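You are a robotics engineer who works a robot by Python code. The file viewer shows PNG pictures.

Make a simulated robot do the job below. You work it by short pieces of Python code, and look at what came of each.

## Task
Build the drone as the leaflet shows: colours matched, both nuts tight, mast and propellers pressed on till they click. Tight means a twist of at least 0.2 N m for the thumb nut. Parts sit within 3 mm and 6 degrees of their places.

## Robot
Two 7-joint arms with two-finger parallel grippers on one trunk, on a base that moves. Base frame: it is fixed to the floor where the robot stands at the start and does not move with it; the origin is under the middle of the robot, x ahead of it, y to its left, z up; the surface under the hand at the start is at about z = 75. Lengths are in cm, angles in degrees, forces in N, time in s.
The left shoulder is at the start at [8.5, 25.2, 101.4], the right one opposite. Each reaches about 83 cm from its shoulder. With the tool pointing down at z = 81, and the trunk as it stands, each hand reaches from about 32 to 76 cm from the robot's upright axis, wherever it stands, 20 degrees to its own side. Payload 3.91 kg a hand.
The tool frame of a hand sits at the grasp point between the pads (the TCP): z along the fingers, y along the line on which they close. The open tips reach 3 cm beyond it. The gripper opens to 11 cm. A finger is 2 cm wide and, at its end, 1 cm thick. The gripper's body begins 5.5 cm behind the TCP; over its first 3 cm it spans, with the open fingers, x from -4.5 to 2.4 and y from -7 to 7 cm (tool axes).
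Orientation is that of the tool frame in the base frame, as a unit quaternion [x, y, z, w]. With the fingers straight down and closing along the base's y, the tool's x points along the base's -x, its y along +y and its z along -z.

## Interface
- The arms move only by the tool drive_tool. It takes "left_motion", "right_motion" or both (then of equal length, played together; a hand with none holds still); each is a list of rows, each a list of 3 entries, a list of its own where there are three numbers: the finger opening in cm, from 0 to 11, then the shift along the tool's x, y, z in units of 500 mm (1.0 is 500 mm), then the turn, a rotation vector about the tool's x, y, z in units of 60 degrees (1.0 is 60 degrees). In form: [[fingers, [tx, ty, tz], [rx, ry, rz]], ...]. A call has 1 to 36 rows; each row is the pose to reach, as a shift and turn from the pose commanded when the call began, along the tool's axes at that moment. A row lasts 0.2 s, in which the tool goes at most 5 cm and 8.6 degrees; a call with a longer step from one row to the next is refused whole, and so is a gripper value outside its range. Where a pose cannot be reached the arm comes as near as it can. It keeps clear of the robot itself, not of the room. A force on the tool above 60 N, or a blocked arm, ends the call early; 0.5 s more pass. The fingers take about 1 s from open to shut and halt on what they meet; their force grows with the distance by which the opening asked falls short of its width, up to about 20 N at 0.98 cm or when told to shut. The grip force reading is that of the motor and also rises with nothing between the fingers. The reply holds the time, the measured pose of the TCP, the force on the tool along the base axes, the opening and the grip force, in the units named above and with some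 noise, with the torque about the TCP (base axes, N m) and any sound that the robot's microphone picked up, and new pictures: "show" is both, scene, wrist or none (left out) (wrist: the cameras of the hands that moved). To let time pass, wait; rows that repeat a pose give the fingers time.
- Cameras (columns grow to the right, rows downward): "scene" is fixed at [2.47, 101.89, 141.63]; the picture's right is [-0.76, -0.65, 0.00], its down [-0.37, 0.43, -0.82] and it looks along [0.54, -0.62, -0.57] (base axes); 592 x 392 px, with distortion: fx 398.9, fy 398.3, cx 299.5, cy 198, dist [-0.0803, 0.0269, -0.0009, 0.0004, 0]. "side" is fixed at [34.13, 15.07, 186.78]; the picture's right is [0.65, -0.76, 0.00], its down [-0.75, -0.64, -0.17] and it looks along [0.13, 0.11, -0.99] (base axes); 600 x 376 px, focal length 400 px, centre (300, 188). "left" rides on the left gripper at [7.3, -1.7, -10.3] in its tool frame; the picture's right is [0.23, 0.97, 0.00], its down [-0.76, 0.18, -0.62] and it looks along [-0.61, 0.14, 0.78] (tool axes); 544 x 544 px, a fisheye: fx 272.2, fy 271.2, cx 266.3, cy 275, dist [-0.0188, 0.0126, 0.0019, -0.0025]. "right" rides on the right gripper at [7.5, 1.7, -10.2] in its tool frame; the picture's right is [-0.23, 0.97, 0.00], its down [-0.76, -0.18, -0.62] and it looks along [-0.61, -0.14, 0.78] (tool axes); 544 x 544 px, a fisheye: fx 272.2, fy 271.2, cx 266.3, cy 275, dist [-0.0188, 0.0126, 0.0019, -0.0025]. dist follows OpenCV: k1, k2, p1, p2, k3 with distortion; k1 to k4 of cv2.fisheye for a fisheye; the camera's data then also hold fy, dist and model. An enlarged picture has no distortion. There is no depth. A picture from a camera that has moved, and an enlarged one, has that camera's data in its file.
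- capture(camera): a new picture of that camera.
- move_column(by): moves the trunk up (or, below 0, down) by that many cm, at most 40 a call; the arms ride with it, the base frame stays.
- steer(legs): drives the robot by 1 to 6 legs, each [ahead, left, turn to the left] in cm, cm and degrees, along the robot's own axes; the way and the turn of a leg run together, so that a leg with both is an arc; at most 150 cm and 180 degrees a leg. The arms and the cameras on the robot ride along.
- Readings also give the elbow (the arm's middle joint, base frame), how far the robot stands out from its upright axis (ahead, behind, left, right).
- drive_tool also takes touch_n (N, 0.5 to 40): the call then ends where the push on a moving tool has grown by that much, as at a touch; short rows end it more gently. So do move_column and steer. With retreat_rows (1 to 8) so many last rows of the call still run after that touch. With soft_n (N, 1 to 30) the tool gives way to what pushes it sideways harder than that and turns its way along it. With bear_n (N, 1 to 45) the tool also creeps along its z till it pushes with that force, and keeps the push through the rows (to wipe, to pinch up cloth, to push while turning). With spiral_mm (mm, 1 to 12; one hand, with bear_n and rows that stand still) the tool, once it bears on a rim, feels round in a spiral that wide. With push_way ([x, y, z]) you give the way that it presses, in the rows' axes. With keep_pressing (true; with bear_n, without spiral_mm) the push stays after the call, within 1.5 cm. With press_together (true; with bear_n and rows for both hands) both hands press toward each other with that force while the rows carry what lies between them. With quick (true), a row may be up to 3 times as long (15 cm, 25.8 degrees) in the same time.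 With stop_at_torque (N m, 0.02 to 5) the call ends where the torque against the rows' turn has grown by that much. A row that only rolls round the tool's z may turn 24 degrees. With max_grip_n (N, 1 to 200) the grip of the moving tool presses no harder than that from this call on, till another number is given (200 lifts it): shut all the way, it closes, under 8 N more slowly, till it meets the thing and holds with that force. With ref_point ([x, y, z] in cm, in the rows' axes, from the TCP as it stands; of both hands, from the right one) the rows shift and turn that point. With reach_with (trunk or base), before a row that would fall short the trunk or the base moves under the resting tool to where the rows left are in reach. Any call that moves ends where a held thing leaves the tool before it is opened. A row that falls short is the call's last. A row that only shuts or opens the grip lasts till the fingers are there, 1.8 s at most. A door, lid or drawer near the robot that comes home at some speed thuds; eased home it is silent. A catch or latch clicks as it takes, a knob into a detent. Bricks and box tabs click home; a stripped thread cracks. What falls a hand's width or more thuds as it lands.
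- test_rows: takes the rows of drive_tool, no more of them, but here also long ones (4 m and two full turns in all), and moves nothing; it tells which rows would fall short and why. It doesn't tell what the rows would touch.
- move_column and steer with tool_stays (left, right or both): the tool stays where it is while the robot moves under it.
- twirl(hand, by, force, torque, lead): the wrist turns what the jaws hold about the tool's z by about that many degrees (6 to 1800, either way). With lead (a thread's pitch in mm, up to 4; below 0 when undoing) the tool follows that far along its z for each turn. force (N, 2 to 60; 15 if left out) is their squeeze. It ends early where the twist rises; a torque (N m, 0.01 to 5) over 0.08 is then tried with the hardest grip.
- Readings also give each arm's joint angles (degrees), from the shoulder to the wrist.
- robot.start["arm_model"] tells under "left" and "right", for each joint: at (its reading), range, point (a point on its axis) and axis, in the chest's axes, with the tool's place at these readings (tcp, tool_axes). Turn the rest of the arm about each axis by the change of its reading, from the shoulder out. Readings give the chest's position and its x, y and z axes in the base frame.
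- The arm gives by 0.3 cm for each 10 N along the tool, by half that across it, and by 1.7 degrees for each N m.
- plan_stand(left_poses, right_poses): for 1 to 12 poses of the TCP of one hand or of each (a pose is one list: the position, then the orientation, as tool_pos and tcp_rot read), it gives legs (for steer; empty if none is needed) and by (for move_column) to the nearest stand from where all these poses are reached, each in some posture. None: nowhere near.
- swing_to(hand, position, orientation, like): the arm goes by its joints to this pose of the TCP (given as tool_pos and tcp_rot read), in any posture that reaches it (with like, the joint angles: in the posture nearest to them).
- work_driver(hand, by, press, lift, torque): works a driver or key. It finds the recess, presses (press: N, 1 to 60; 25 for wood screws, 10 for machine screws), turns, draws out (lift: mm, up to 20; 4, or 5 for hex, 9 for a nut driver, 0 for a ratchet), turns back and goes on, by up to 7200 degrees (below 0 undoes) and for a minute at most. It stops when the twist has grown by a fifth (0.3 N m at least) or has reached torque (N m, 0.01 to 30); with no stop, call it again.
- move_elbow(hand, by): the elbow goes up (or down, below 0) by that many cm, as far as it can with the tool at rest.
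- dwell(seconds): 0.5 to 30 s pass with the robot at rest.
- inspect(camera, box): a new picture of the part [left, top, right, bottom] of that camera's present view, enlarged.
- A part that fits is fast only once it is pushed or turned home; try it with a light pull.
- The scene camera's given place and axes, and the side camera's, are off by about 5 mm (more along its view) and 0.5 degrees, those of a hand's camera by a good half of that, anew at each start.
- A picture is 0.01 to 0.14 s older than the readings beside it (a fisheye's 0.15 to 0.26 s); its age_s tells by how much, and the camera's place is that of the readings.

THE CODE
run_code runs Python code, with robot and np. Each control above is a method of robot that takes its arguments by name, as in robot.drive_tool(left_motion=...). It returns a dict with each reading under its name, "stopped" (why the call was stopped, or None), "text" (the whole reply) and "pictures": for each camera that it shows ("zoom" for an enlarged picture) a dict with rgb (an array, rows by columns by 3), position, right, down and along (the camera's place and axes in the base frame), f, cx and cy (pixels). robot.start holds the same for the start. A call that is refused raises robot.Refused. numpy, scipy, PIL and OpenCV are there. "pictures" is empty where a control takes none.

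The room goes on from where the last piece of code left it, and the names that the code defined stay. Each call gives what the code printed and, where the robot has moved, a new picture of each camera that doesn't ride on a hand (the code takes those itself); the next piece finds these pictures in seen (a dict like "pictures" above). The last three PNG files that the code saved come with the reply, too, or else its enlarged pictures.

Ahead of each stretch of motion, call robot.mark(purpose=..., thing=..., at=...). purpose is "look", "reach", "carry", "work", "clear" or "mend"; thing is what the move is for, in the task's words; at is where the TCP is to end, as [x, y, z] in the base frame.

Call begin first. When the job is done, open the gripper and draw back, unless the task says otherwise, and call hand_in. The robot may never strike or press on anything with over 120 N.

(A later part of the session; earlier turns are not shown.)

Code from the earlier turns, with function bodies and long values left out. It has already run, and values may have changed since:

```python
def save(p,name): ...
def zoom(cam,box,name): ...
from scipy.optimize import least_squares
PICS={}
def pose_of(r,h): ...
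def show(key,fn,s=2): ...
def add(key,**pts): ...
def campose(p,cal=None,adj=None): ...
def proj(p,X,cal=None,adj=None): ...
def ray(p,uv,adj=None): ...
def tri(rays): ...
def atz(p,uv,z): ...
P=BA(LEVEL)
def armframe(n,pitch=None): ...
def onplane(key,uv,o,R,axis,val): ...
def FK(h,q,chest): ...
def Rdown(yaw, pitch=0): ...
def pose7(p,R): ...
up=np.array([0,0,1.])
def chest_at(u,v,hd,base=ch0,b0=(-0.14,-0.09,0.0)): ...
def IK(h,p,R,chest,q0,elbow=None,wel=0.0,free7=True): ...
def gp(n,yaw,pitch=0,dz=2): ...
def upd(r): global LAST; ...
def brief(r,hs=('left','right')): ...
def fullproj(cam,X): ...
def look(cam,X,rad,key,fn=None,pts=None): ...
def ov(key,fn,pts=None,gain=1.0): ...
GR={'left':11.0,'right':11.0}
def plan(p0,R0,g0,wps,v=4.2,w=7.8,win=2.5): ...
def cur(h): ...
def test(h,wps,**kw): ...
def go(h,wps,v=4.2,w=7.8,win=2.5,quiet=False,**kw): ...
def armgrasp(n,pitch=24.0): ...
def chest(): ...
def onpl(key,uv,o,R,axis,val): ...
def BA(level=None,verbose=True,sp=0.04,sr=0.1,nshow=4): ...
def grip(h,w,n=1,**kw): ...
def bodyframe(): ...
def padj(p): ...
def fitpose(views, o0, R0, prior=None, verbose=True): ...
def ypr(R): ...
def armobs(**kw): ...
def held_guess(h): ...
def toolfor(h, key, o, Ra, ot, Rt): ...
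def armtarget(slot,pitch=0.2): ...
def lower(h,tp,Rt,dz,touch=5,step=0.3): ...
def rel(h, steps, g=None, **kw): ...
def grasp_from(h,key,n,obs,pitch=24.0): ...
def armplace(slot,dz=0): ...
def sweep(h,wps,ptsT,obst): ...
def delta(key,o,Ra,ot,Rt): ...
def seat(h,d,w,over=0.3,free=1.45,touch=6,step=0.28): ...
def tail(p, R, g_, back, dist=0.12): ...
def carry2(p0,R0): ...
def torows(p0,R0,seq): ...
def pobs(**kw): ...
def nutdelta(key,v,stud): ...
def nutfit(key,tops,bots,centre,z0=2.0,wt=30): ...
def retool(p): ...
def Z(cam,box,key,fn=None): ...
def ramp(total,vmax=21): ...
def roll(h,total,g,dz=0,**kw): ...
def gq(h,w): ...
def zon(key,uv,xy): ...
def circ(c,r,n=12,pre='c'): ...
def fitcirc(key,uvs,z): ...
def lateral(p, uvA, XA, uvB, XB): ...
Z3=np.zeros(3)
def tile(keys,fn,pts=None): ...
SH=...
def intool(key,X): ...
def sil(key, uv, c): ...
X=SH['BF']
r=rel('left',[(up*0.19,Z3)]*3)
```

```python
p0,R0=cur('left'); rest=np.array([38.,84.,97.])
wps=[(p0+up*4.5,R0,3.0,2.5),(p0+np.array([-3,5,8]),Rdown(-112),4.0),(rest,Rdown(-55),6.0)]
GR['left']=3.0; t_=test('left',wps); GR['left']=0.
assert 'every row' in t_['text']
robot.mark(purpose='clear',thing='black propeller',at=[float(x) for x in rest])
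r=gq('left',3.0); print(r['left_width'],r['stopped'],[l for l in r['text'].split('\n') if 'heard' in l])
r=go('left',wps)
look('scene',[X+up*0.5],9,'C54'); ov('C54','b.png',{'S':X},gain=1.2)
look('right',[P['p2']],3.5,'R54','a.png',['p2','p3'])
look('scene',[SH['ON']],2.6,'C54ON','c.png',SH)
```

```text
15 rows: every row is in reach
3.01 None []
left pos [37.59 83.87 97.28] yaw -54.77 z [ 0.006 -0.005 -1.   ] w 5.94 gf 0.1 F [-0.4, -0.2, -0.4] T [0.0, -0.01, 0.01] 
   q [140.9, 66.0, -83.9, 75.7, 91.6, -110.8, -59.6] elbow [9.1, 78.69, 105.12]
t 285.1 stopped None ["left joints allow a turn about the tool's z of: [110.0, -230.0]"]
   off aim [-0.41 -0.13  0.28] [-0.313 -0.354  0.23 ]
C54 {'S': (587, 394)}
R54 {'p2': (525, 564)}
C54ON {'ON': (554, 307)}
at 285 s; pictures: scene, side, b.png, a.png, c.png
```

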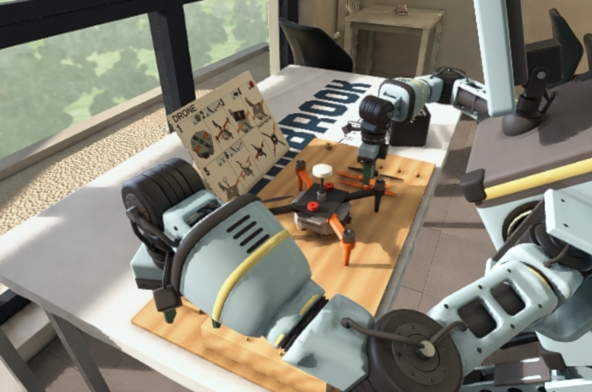

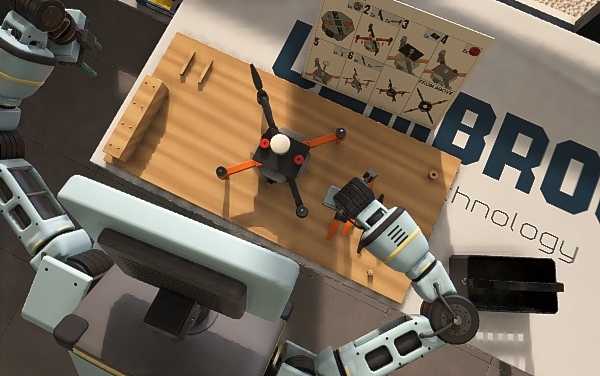

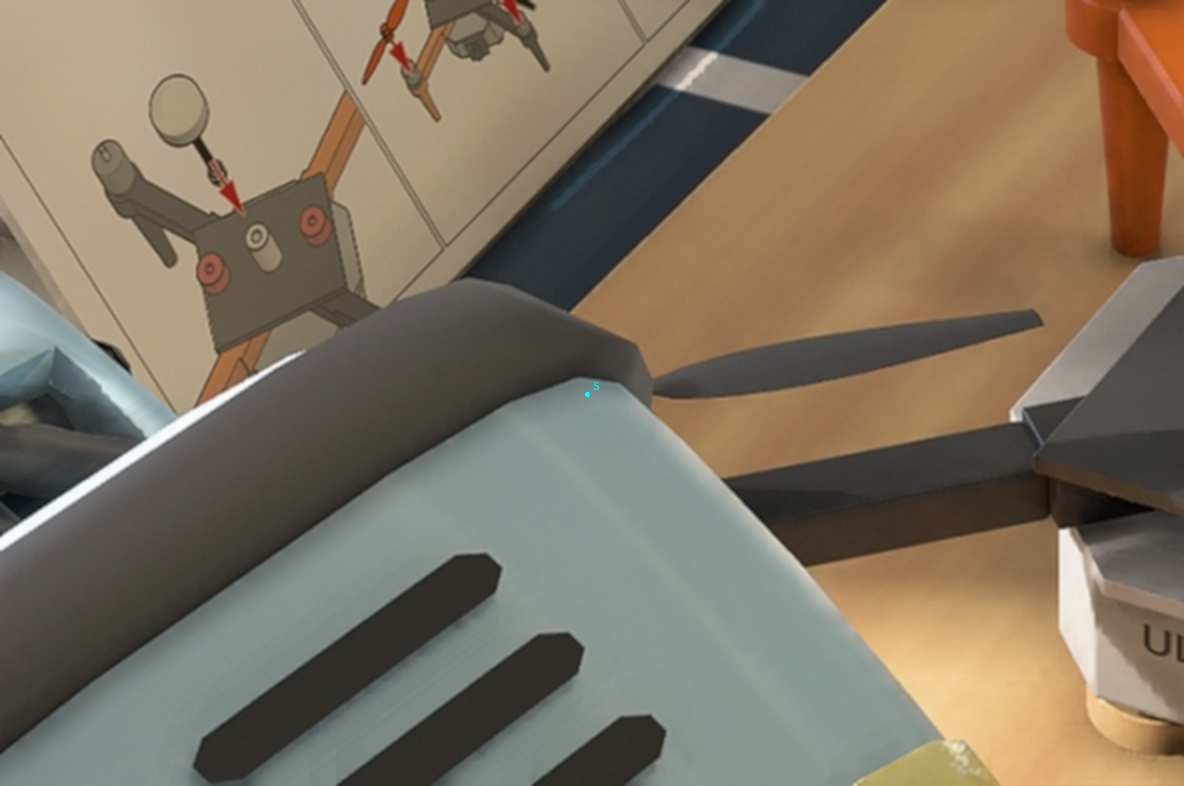

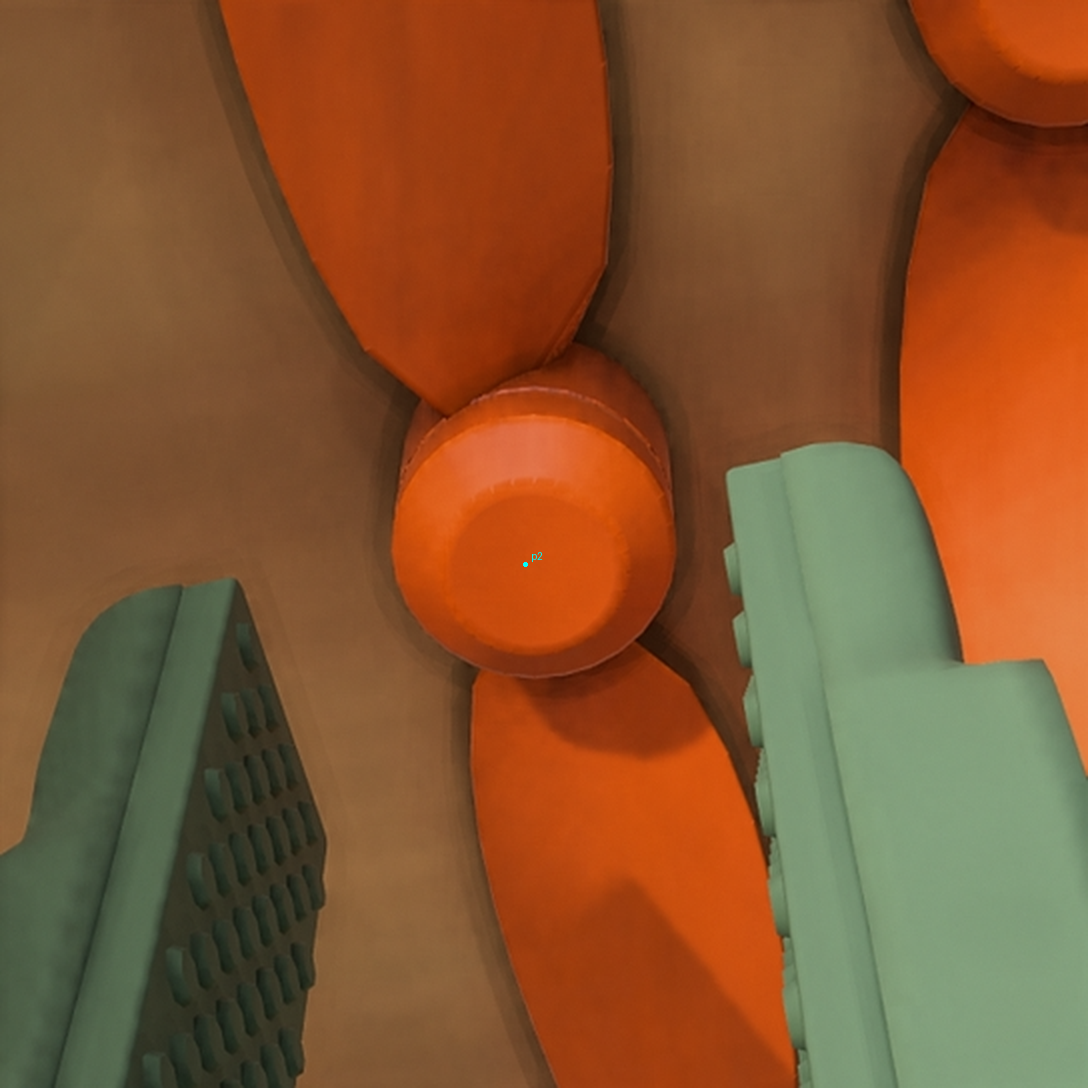

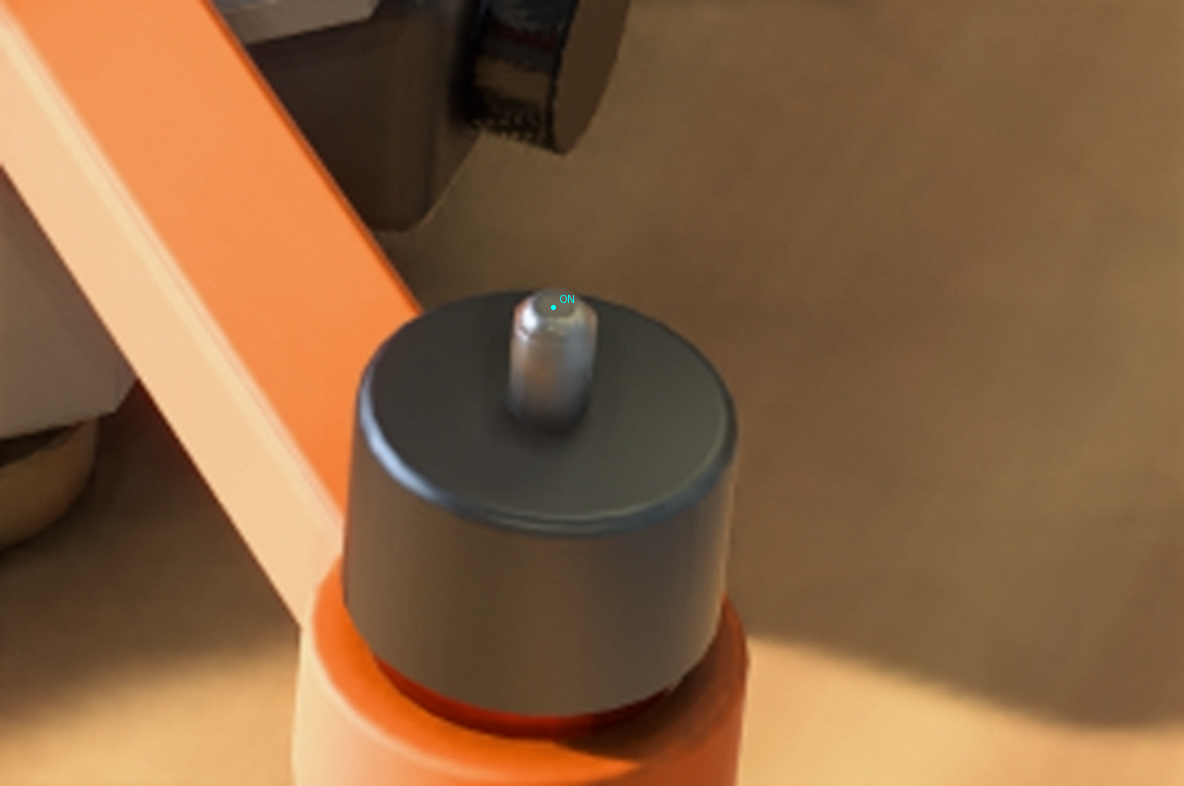

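```python
print(PICS['R54']['tool'][0],cur('right')[0],fitcirc('R54',[(392,547),(675,547),(534,415),(534,678),(434,454),(634,454),(434,640),(634,640)],77.26))
d=np.array([0.01,-0.05,-2.85]); dxy=np.array([d[0],d[1],0])
robot.mark(purpose='reach',thing='orange propeller',at=[51.8,14.0,79.2])
r=rel('right',[(dxy*0.6+up*d[2]*0.25,Z3,2.45),(dxy+up*d[2]*0.65,Z3,2.45),(dxy+up*d[2]*0.92,Z3,2.45),(d,Z3,2.45)])
assert not r['stopped'] and abs(r['right_ft_force'][2])<2
r=grip('right',0.0)
look('right',[P['p2']-up*0.8],2.2,'R55','a.png',['p2'])
look('right',[P['p2']-up*0.8],9.5,'R55w','b.png',['p2','p3'])
look('scene',[P['p2']-up*0.3],2.2,'C55','c.png',['p2'])
```

```text
[51.807 13.975 82.044] [51.74 14.11 82.1 ] (array([51.782, 13.947]), np.float64(0.9530811400720396), array([ 0.   , -0.003,  0.003, -0.001, -0.006,  0.003,  0.003, -0.001]))
right pos [51.78 14.   79.34] yaw -164.49 z [-0.001  0.01  -1.   ] w 2.45 gf 0.0 F [-0.1, 0.5, 1.0] T [-0.01, 0.0, 0.03] 
   q [125.7, 45.1, -94.2, 113.6, -91.3, 85.6, 68.2] elbow [45.43, -16.22, 100.35]
t 286.2 stopped None ["right joints allow a turn about the tool's z of: [100.0, -240.0]"]
   moved [ 0.04 -0.11 -2.76]
right pos [51.78 13.99 79.35] yaw -164.49 z [-0.001  0.008 -1.   ] w 1.83 gf 19.6 F [-0.1, 0.3, -0.1] T [-0.01, -0.01, 0.0] 
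   q [125.7, 45.1, -94.2, 113.6, -91.3, 85.7, 68.3] elbow [45.43, -16.22, 100.35]
t 286.7 stopped None ["right joints allow a turn about the tool's z of: [100.0, -240.0]"]
R55 {'p2': (502, 629)}
R55w {'p2': (545, 667), 'p3': (704, 508)}
C55 {'p2': (580, 298)}
at 287 s; pictures: scene, side, a.png, b.png, c.png
```

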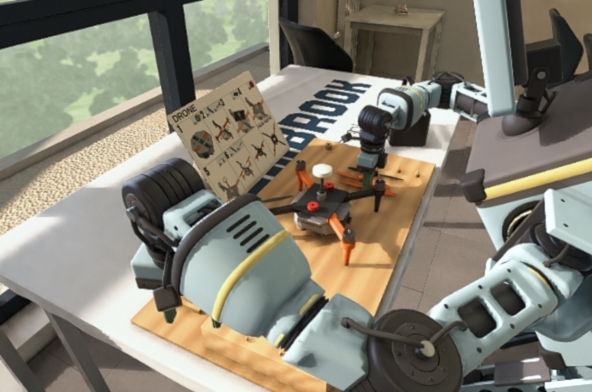

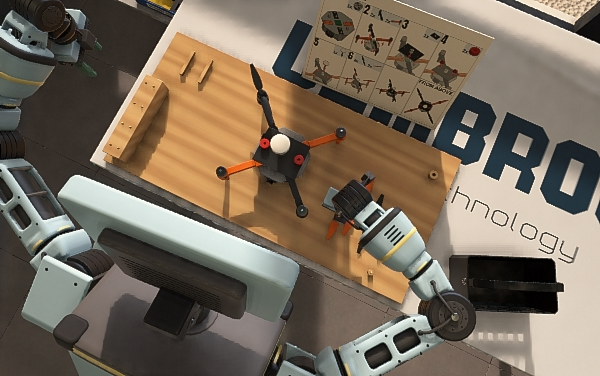

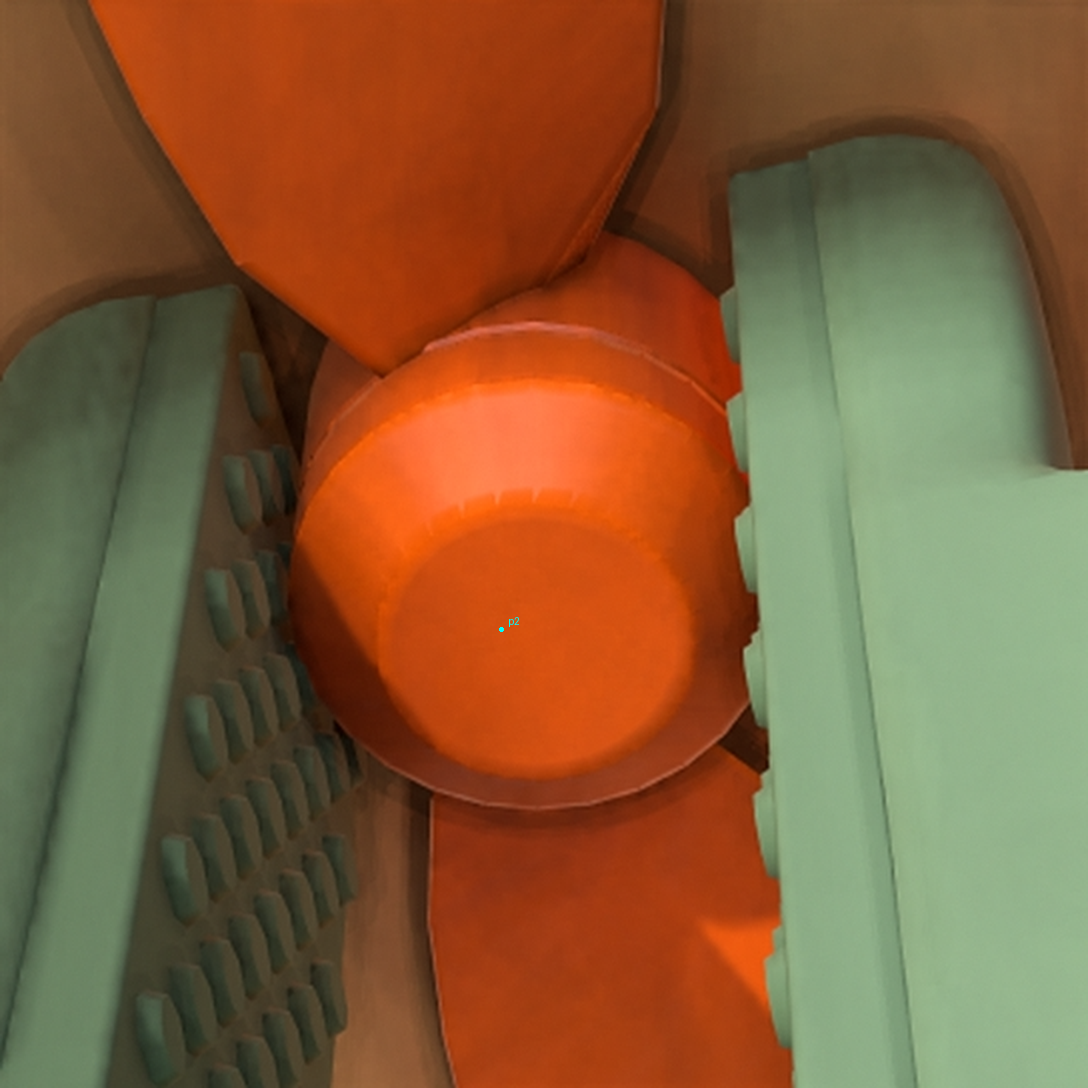

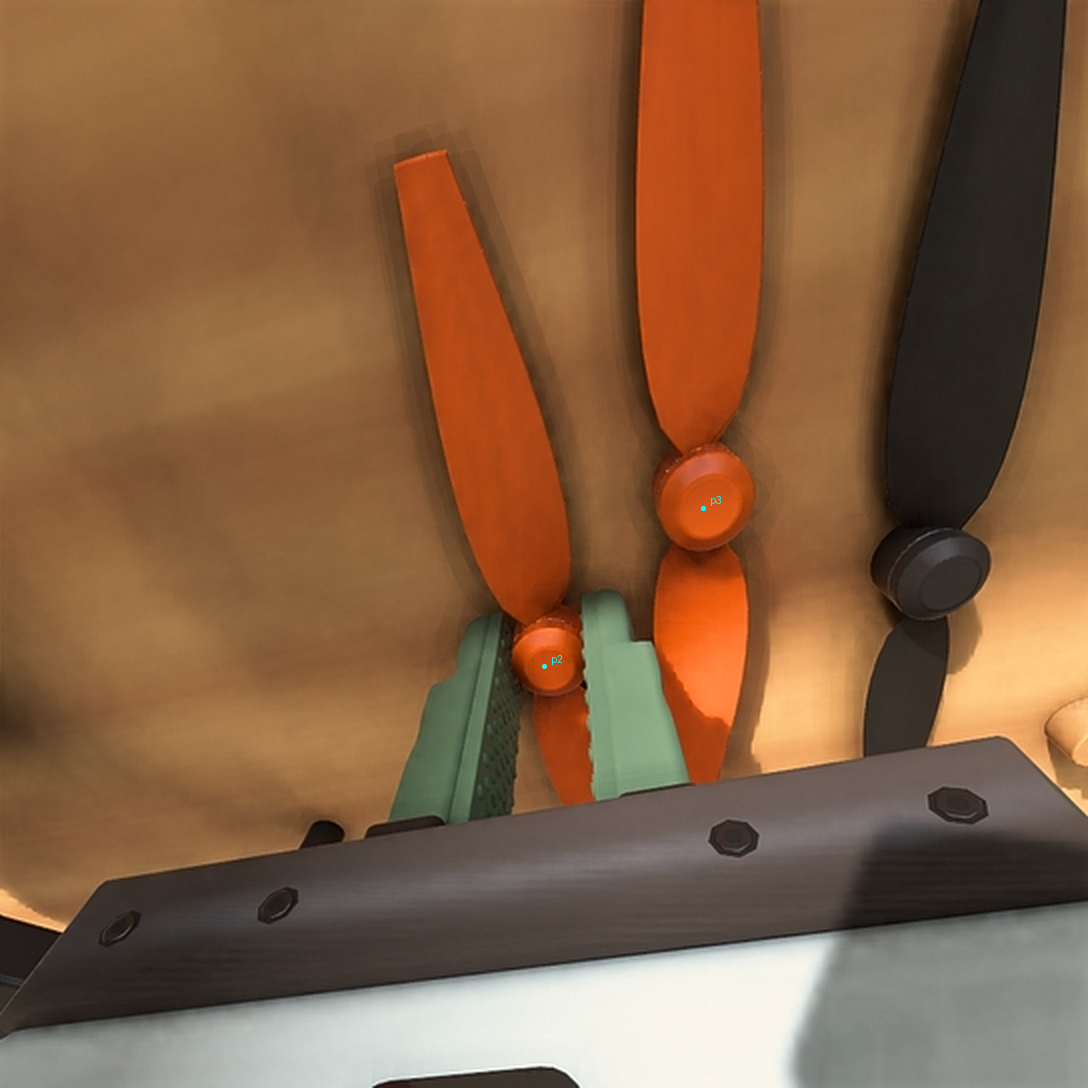

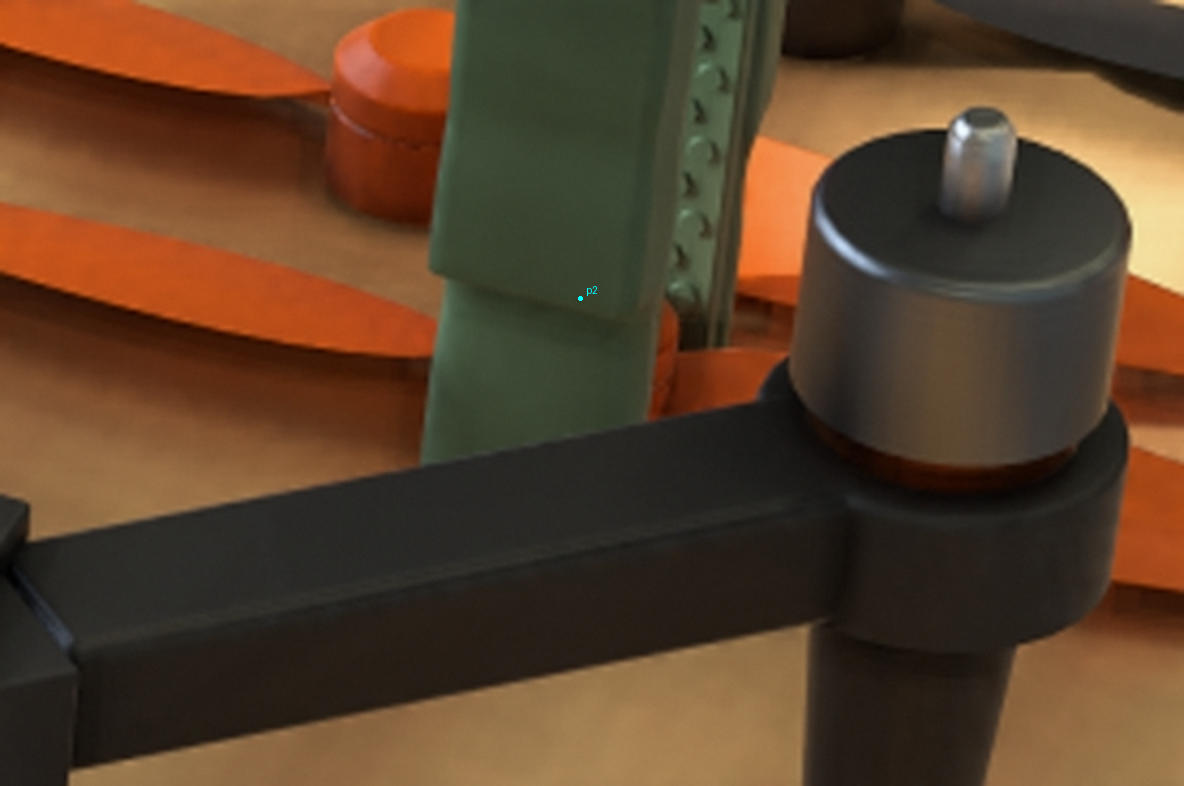

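```python
c,rr,res=fitcirc('R55',[(289,590),(530,377),(535,809),(375,422),(690,418),(365,755),(705,752)],77.26); print(c,rr,res,intool('R55',[*c,77.26]),PICS['R55']['tool'][0])
HUB=intool('R55',[*c,77.26]); 
p0,R0=cur('right'); Ro=Rdown(-209.6); X=SH['ON']; tgt=X+up*(HUB[2]+1.36+1.2)
wps=[(p0+up*2.0,R0,0.,2.0),(p0+np.array([0,0,11.5]),Rdown(-166),0.),(np.array([42.5,24,92.8]),Rdown(-180),0.),(tgt+np.array([0.3,-3.5,1.6]),Rdown(-205),0.),(tgt+up*0.8,Ro,0.,2.5)]+tail(tgt,Ro,0.,up)+[(tgt,Ro,0.)]
print(test('right',wps)['text'])
def clear(seq):
    for p,R,g in seq:
        pts=np.array([p+R@np.array([x,0,3.0]) for x in np.linspace(-8.9,8.9,30)])
        print(np.round(p,1),'mast %.1f'%np.min(np.linalg.norm(pts[:,:2]-P['B2'][:2],axis=1)),'z %.1f'%pts[:,2].min(),{n:round(float(np.min(np.linalg.norm(pts[:,:2]-S[:2],axis=1))),1) for n,S in SH.items()})
clear(plan(p0,R0,0.,wps))
```

```text
[51.777 13.874] 0.9687830361405296 [-0.015 -0.011 -0.004  0.004  0.014  0.019 -0.009] [-0.029 -0.032  1.931] [51.82  13.835 79.19 ]
17 rows: every row is in reach
every row is in reach
[51.8 14.  79.7] mast 21.0 z 76.7 {'BF': 33.6, 'OF': 12.5, 'BN': 9.4, 'ON': 32.7}
[51.8 14.  81.2] mast 21.0 z 78.1 {'BF': 33.7, 'OF': 12.5, 'BN': 9.4, 'ON': 32.7}
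[51.8 14.  84.1] mast 21.0 z 81.1 {'BF': 33.7, 'OF': 12.6, 'BN': 9.3, 'ON': 32.6}
[51.6 14.2 87.7] mast 20.9 z 84.7 {'BF': 33.7, 'OF': 12.6, 'BN': 9.0, 'ON': 32.3}
[50.5 15.4 90.3] mast 19.6 z 87.3 {'BF': 32.8, 'OF': 12.4, 'BN': 7.4, 'ON': 30.7}
[48.4 17.7 91.6] mast 17.4 z 88.6 {'BF': 31.2, 'OF': 12.4, 'BN': 4.5, 'ON': 27.7}
[45.7 20.6 92.1] mast 14.6 z 89.1 {'BF': 29.3, 'OF': 13.2, 'BN': 1.1, 'ON': 24.0}
[43.4 23.8 92.6] mast 12.0 z 89.6 {'BF': 27.5, 'OF': 14.5, 'BN': 2.2, 'ON': 20.3}
[41.7 27.3 92.7] mast 9.4 z 89.7 {'BF': 25.5, 'OF': 15.7, 'BN': 5.6, 'ON': 16.3}
[40.6 31.1 92.7] mast 6.9 z 89.7 {'BF': 23.3, 'OF': 17.0, 'BN': 8.8, 'ON': 12.2}
[39.6 35.  92.6] mast 5.1 z 89.6 {'BF': 21.4, 'OF': 18.8, 'BN': 11.7, 'ON': 8.2}
[38.7 38.7 92.5] mast 5.1 z 89.5 {'BF': 19.9, 'OF': 20.9, 'BN': 14.1, 'ON': 4.7}
[38.1 41.7 92.2] mast 6.2 z 89.2 {'BF': 18.8, 'OF': 22.7, 'BN': 16.3, 'ON': 2.0}
[37.9 43.4 91.6] mast 7.1 z 88.6 {'BF': 18.3, 'OF': 23.6, 'BN': 17.7, 'ON': 0.6}
[37.9 44.  91.1] mast 7.5 z 88.1 {'BF': 18.0, 'OF': 24.0, 'BN': 18.2, 'ON': 0.3}
[37.9 44.  91. ] mast 7.5 z 88.0 {'BF': 18.0, 'OF': 24.0, 'BN': 18.2, 'ON': 0.3}
[37.9 44.  91. ] mast 7.5 z 88.0 {'BF': 18.0, 'OF': 24.0, 'BN': 18.2, 'ON': 0.3}
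at 287 s; pictures: scene, side
```

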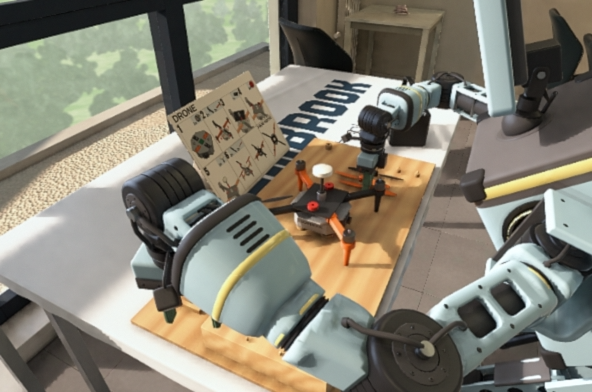

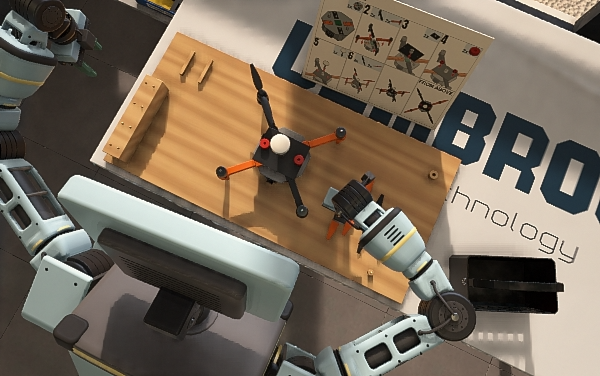

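```python
robot.mark(purpose='carry',thing='orange propeller',at=[float(x) for x in X+up*2.3])
r=go('right',wps)
look('right',[X+up*1.5,X-up*2],2.1,'R56'); ov('R56','a.png',{'S':X},gain=1.3)
look('scene',[X+up*2,X-up*1],2.0,'C56','b.png',{'S':X})
```

```text
right pos [37.75 44.23 90.77] yaw 150.68 z [ 0.001 -0.004 -1.   ] w 1.83 gf 19.8 F [0.4, -0.1, 0.3] T [0.0, -0.02, 0.02] 
   q [140.9, -9.0, -91.0, 80.9, -74.3, 89.2, 134.4] elbow [43.07, 13.89, 109.27]
t 290.3 stopped None ["right joints allow a turn about the tool's z of: [40.0, -300.0]"]
   off aim [-0.11   0.18  -0.201] [-0.251 -0.052  0.276]
R56 {'S': (518, 482)}
C56 {'S': (539, 367)}
at 290 s; pictures: scene, side, a.png, b.png
```

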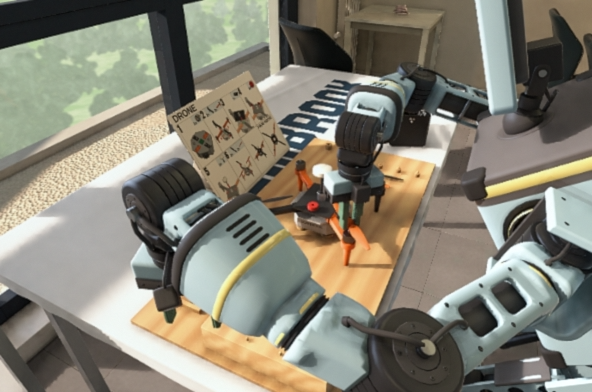

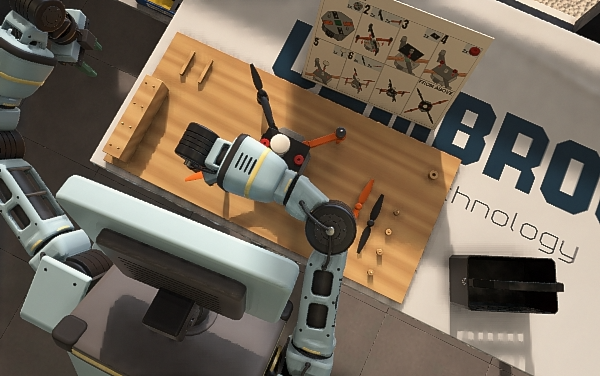

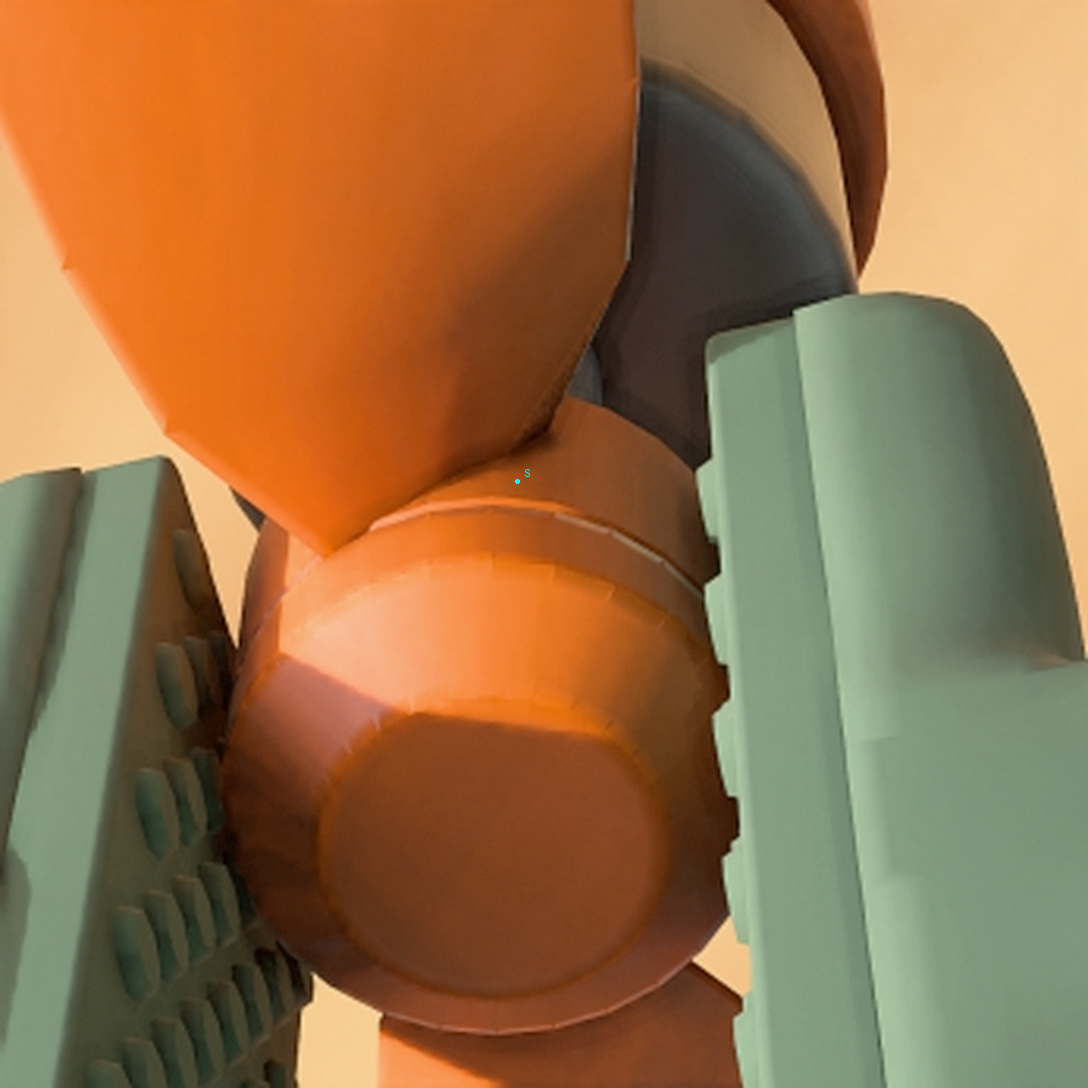

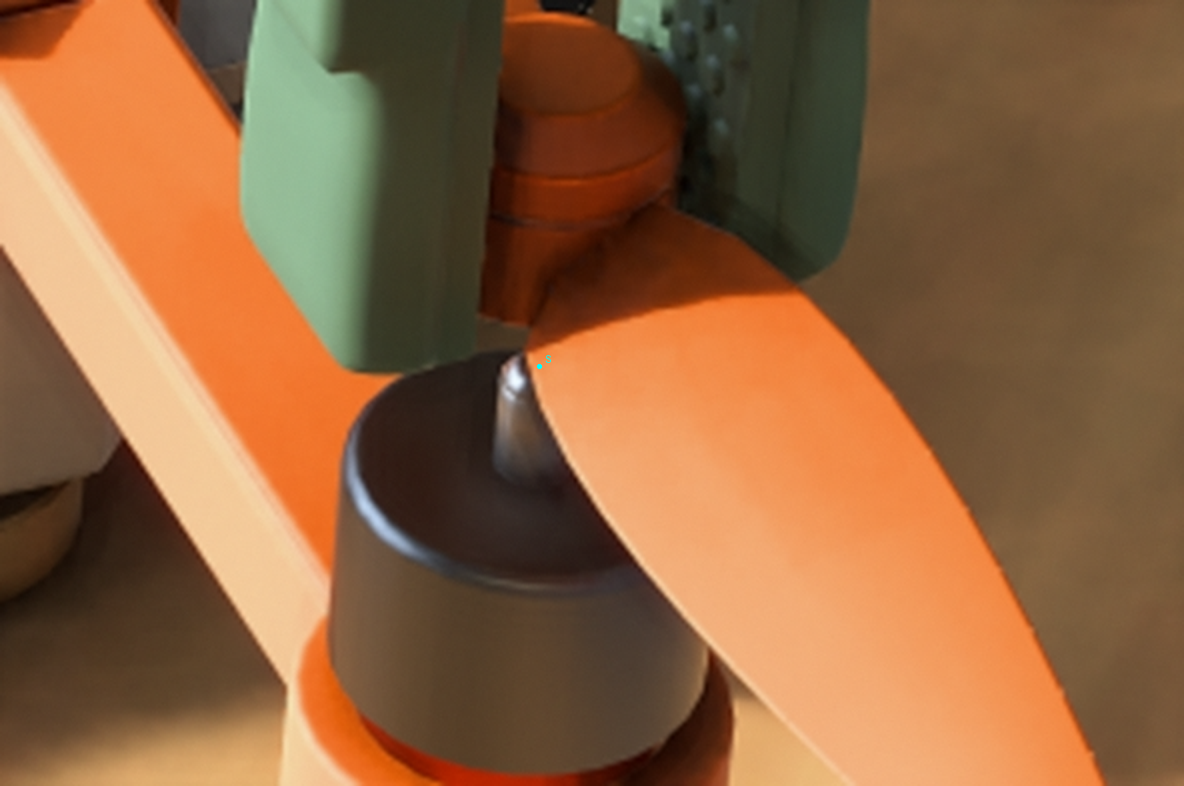

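```python
def align(kh,X,motor_uv,hub_uv,ks=None,scene_pts=(),scene_sil=(),hand_sil=(),zm=85.36,rm=1.39):
    # unknown: true offset e of the hand against its picture's pose
    t,R=PICS[kh]['tool']; zh=(t+R@HUB)[2]
    c,rr,res=fitcirc(kh,hub_uv,zh); h0=np.array([*c,zh]); print('hub in tool',intool(kh,h0),rr)
    def f(e):
        out=[]
        for uv in motor_uv:
            q=atz(PICS[kh],uv,zm-e[2])+e; out.append((np.linalg.norm(q[:2]-X[:2])-rm)/0.02)
        for uv,r_ in hand_sil: out.append((abs(sil(kh,uv,X-e)[0])-r_)/0.015)
        for uv,dz in scene_pts: out+=list((proj(PICS[ks],h0+e+up*dz)[0]-np.array(uv))/3)
        for uv in scene_sil: out.append((abs(sil(ks,uv,h0+e)[0])-0.95)/0.015)
        return np.array(out+list(e/0.15))
    s=least_squares(f,np.zeros(3)); h=h0+s.x
    print('e',s.x,'res',np.round(s.fun,1),'sd',np.sqrt(np.diag(np.linalg.inv(s.jac.T@s.jac))))
    d=np.array([X[0]-h[0],X[1]-h[1],85.5+1.36-h[2]]); print('d',d); return d
X=SH['ON']+np.array([-0.005,0.0,0.02]); print(proj(PICS['C54ON'],X),proj(PICS['C56'],X))
mu=[(640,66),(720,100),(790,165),(835,235),(857,295),(232,490),(257,525)]
hu=[(222,790),(480,555),(495,1034),(300,625),(660,615),(320,975),(690,962)]
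d=align('R56',X,mu,hu)
d=align('R56',X,mu,hu,'C56',[((553,63),0.32),((552,96),0.0)],[(684,120)],[((601,385),0.3),((846,200),1.395)])
```

```text
[[554.353 305.539]] [[540.153 364.739]]
hub in tool [-0.023 -0.046  1.931] 0.9543880356557801
e [ 0.1   -0.02   0.069] res [-0.3  0.3 -0.3 -0.3  0.   0.2 -0.7  0.7 -0.1  0.5] sd [0.03  0.023 0.082]
d [-0.072 -0.108 -2.005]
hub in tool [-0.023 -0.046  1.931] 0.9543880356557801
e [ 0.108 -0.043  0.165] res [-0.8  0.1 -0.2  0.2  0.7  0.5 -0.2 -0.1  1.4 -0.  -0.1 -0.8  0.7  0.8  0.7 -0.3  1.1] sd [0.011 0.007 0.016]
d [-0.08  -0.085 -2.101]
at 290 s; pictures: none, as the robot has not moved
```

```python
def press_check(h,d,thing,X):
    robot.mark(purpose='work',thing=thing,at=[float(x) for x in X+up*2.3])
    r=seat(h,d,Z3,over=0.33,free=1.3,touch=7,step=0.28)
    if 'heard: snap' not in r['text']: print('NO SNAP'); return False
    Fz=r[h+'_ft_force'][2]; k=max(Fz,0)/18+0.13
    r=rel(h,[(up*k,Z3)]*4); print('pull',k,[l for l in r['text'].split('\n') if h+'_mean' in l or 'heard' in l]); return True
press_check('right',d,'orange propeller',X)
look('right',[X+up*0.5,X-up*2],2.1,'R57'); ov('R57','a.png',{'S':X},gain=1.3)
look('scene',[X+up*2,X-up*1],2.0,'C57','b.png',{'S':X})
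```

```text
right pos [37.81 44.03 88.91] yaw 150.68 z [ 0.001 -0.004 -1.   ] w 1.83 gf 20.3 F [-0.4, -0.5, 1.5] T [0.02, 0.02, 0.01] 
   q [139.3, -8.9, -92.5, 82.2, -75.7, 87.5, 135.2] elbow [43.47, 13.81, 108.73]
t 292.7 stopped stopped in row 8 (right hand): the force on the tool changed by as much as was asked; the commanded pose now lies on the row's line, as far along as the tool got ["right joints allow a turn about the tool's z of: [30.0, -300.0]", 'heard: snap', "stopped in row 8 (right hand): the force on the tool changed by as much as was asked; the commanded pose now lies on the row's line, as far along as the tool got"]
   moved [ 0.06 -0.2  -1.86]
right pos [37.82 44.03 88.93] yaw 150.68 z [ 0.001 -0.004 -1.   ] w 1.83 gf 20.4 F [1.5, -0.7, -5.1] T [-0.01, 0.01, 0.02] 
   q [139.3, -8.8, -92.4, 82.2, -75.6, 87.6, 135.2] elbow [43.23, 13.63, 108.42]
t 293.5 stopped None ["right joints allow a turn about the tool's z of: [30.0, -300.0]"]
   moved [0.01 0.   0.02]
pull 0.21333333333333332 ['right_mean force: [-0.07, -0.2, -4.9]']
R57 {'S': (508, 602)}
C57 {'S': (540, 365)}
at 294 s; pictures: scene, side, a.png, b.png
```

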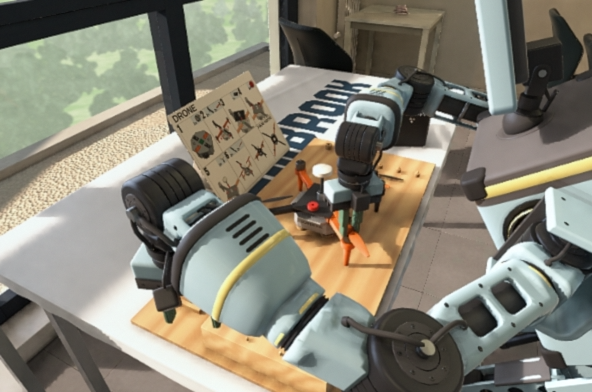

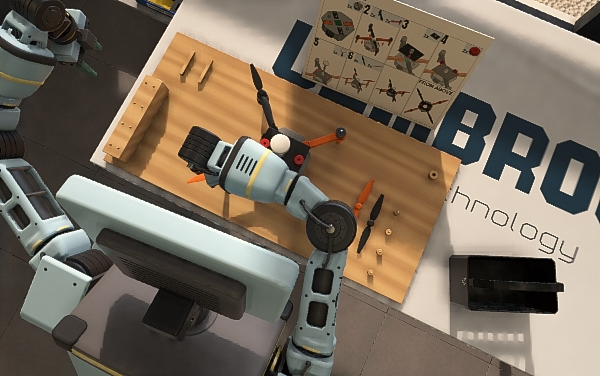

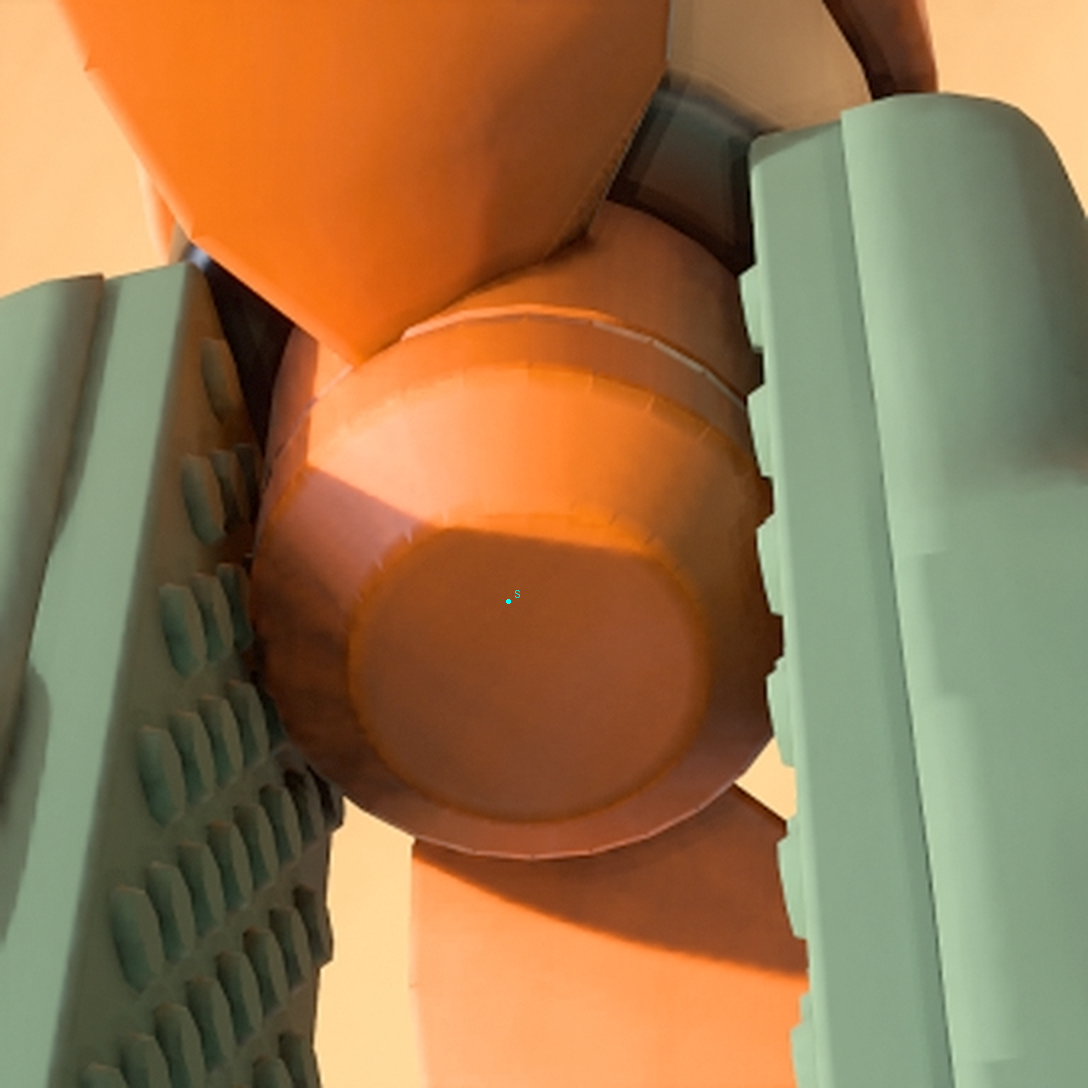

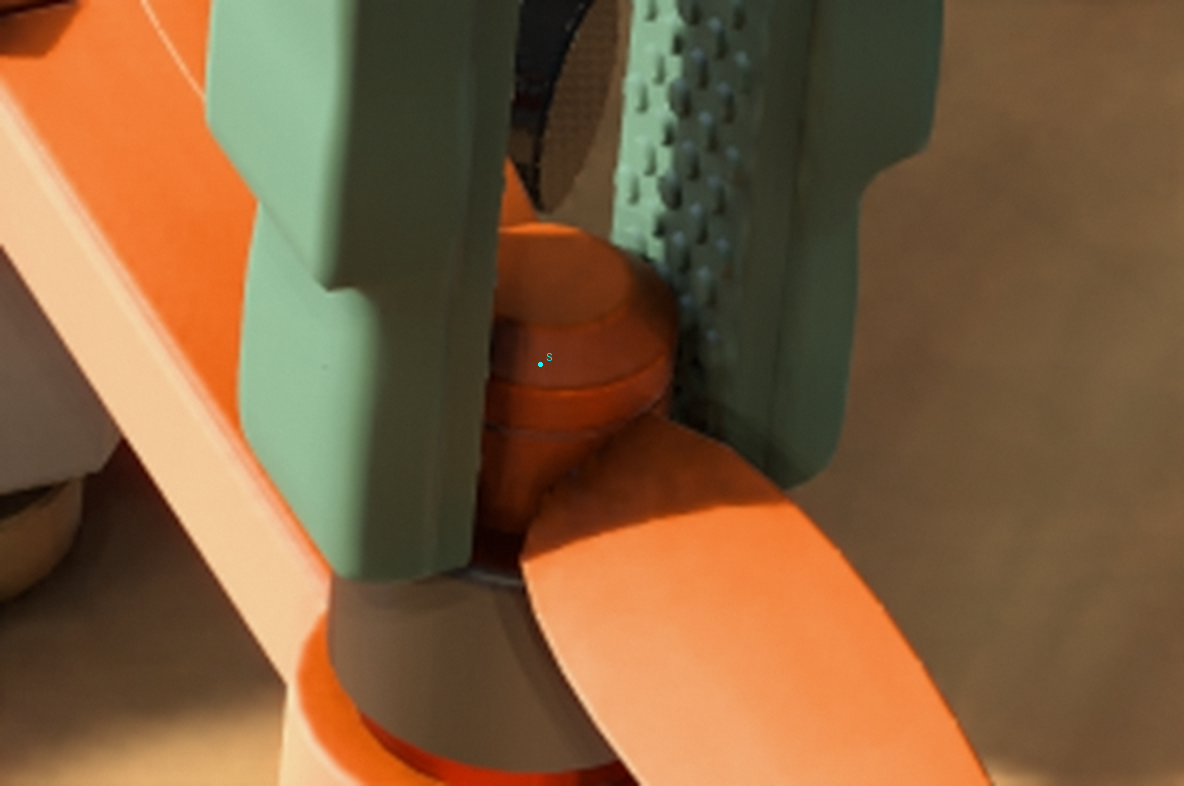

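```python
print('hub top z',zon('C57',(547,274),X[:2]))
p0,R0=cur('right'); Rg=Rdown(11.5-180); hov=P['p3']+up*4.7
wps=[(p0+up*4.8,R0,3.0,2.5),(np.array([43.5,29,93.8]),Rdown(-195),3.0),(hov+np.array([-2.0,2.8,7.5]),Rdown(-171),3.0),(hov+up*1.5,Rg,3.0)]+tail(hov,Rg,3.0,up)+[(hov,Rg,3.0)]
GR['right']=3.0; t_=test('right',wps); print(np.round([s[0] for s in plan(p0,R0,3.0,wps)],1)); GR['right']=0.
assert 'every row' in t_['text']
robot.mark(purpose='clear',thing='orange propeller',at=[float(x) for x in p0+up*4.8])
r=gq('right',3.0); print(r['right_width'],r['stopped'],[l for l in r['text'].split('\n') if 'heard' in l])
robot.mark(purpose='reach',thing='second orange propeller',at=[float(x) for x in P['p3']+up*1.6])
r=go('right',wps)
look('right',[P['p3']],3.5,'R58','a.png',['p3'])
look('scene',[X+up*0.5],5.0,'C58','b.png',{'S':X})
```

```text
hub top z [37.866 44.057 87.342]
17 rows: every row is in reach
[[37.8 44.  89.4]
 [37.8 44.  90.8]
 [38.1 43.3 92.5]
 [38.9 41.1 93.6]
 [40.2 37.6 93.8]
 [41.7 33.9 93.8]
 [43.2 30.2 93.6]
 [45.1 26.7 93.1]
 [47.2 23.4 92.3]
 [49.4 20.1 91.5]
 [51.6 16.9 90.5]
 [53.4 14.1 88.8]
 [54.8 12.2 86.2]
 [55.4 11.3 83.7]
 [55.7 11.  82.5]
 [55.7 11.  82.3]
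 [55.7 11.  82.3]]
3.03 None []
right pos [55.42 10.94 82.16] yaw -168.75 z [-0.006  0.003 -1.   ] w 3.03 gf 0.0 F [0.6, 0.5, -0.3] T [-0.01, -0.03, -0.01] 
   q [126.7, 48.4, -91.9, 107.8, -88.8, 88.9, 63.5] elbow [44.59, -17.86, 101.66]
t 298.1 stopped None ["right joints allow a turn about the tool's z of: [100.0, -230.0]"]
   off aim [-0.231 -0.028 -0.122] [ 0.194  0.365 -0.25 ]
R58 {'p3': (525, 576)}
C58 {'S': (553, 383)}
at 298 s; pictures: scene, side, a.png, b.png
```

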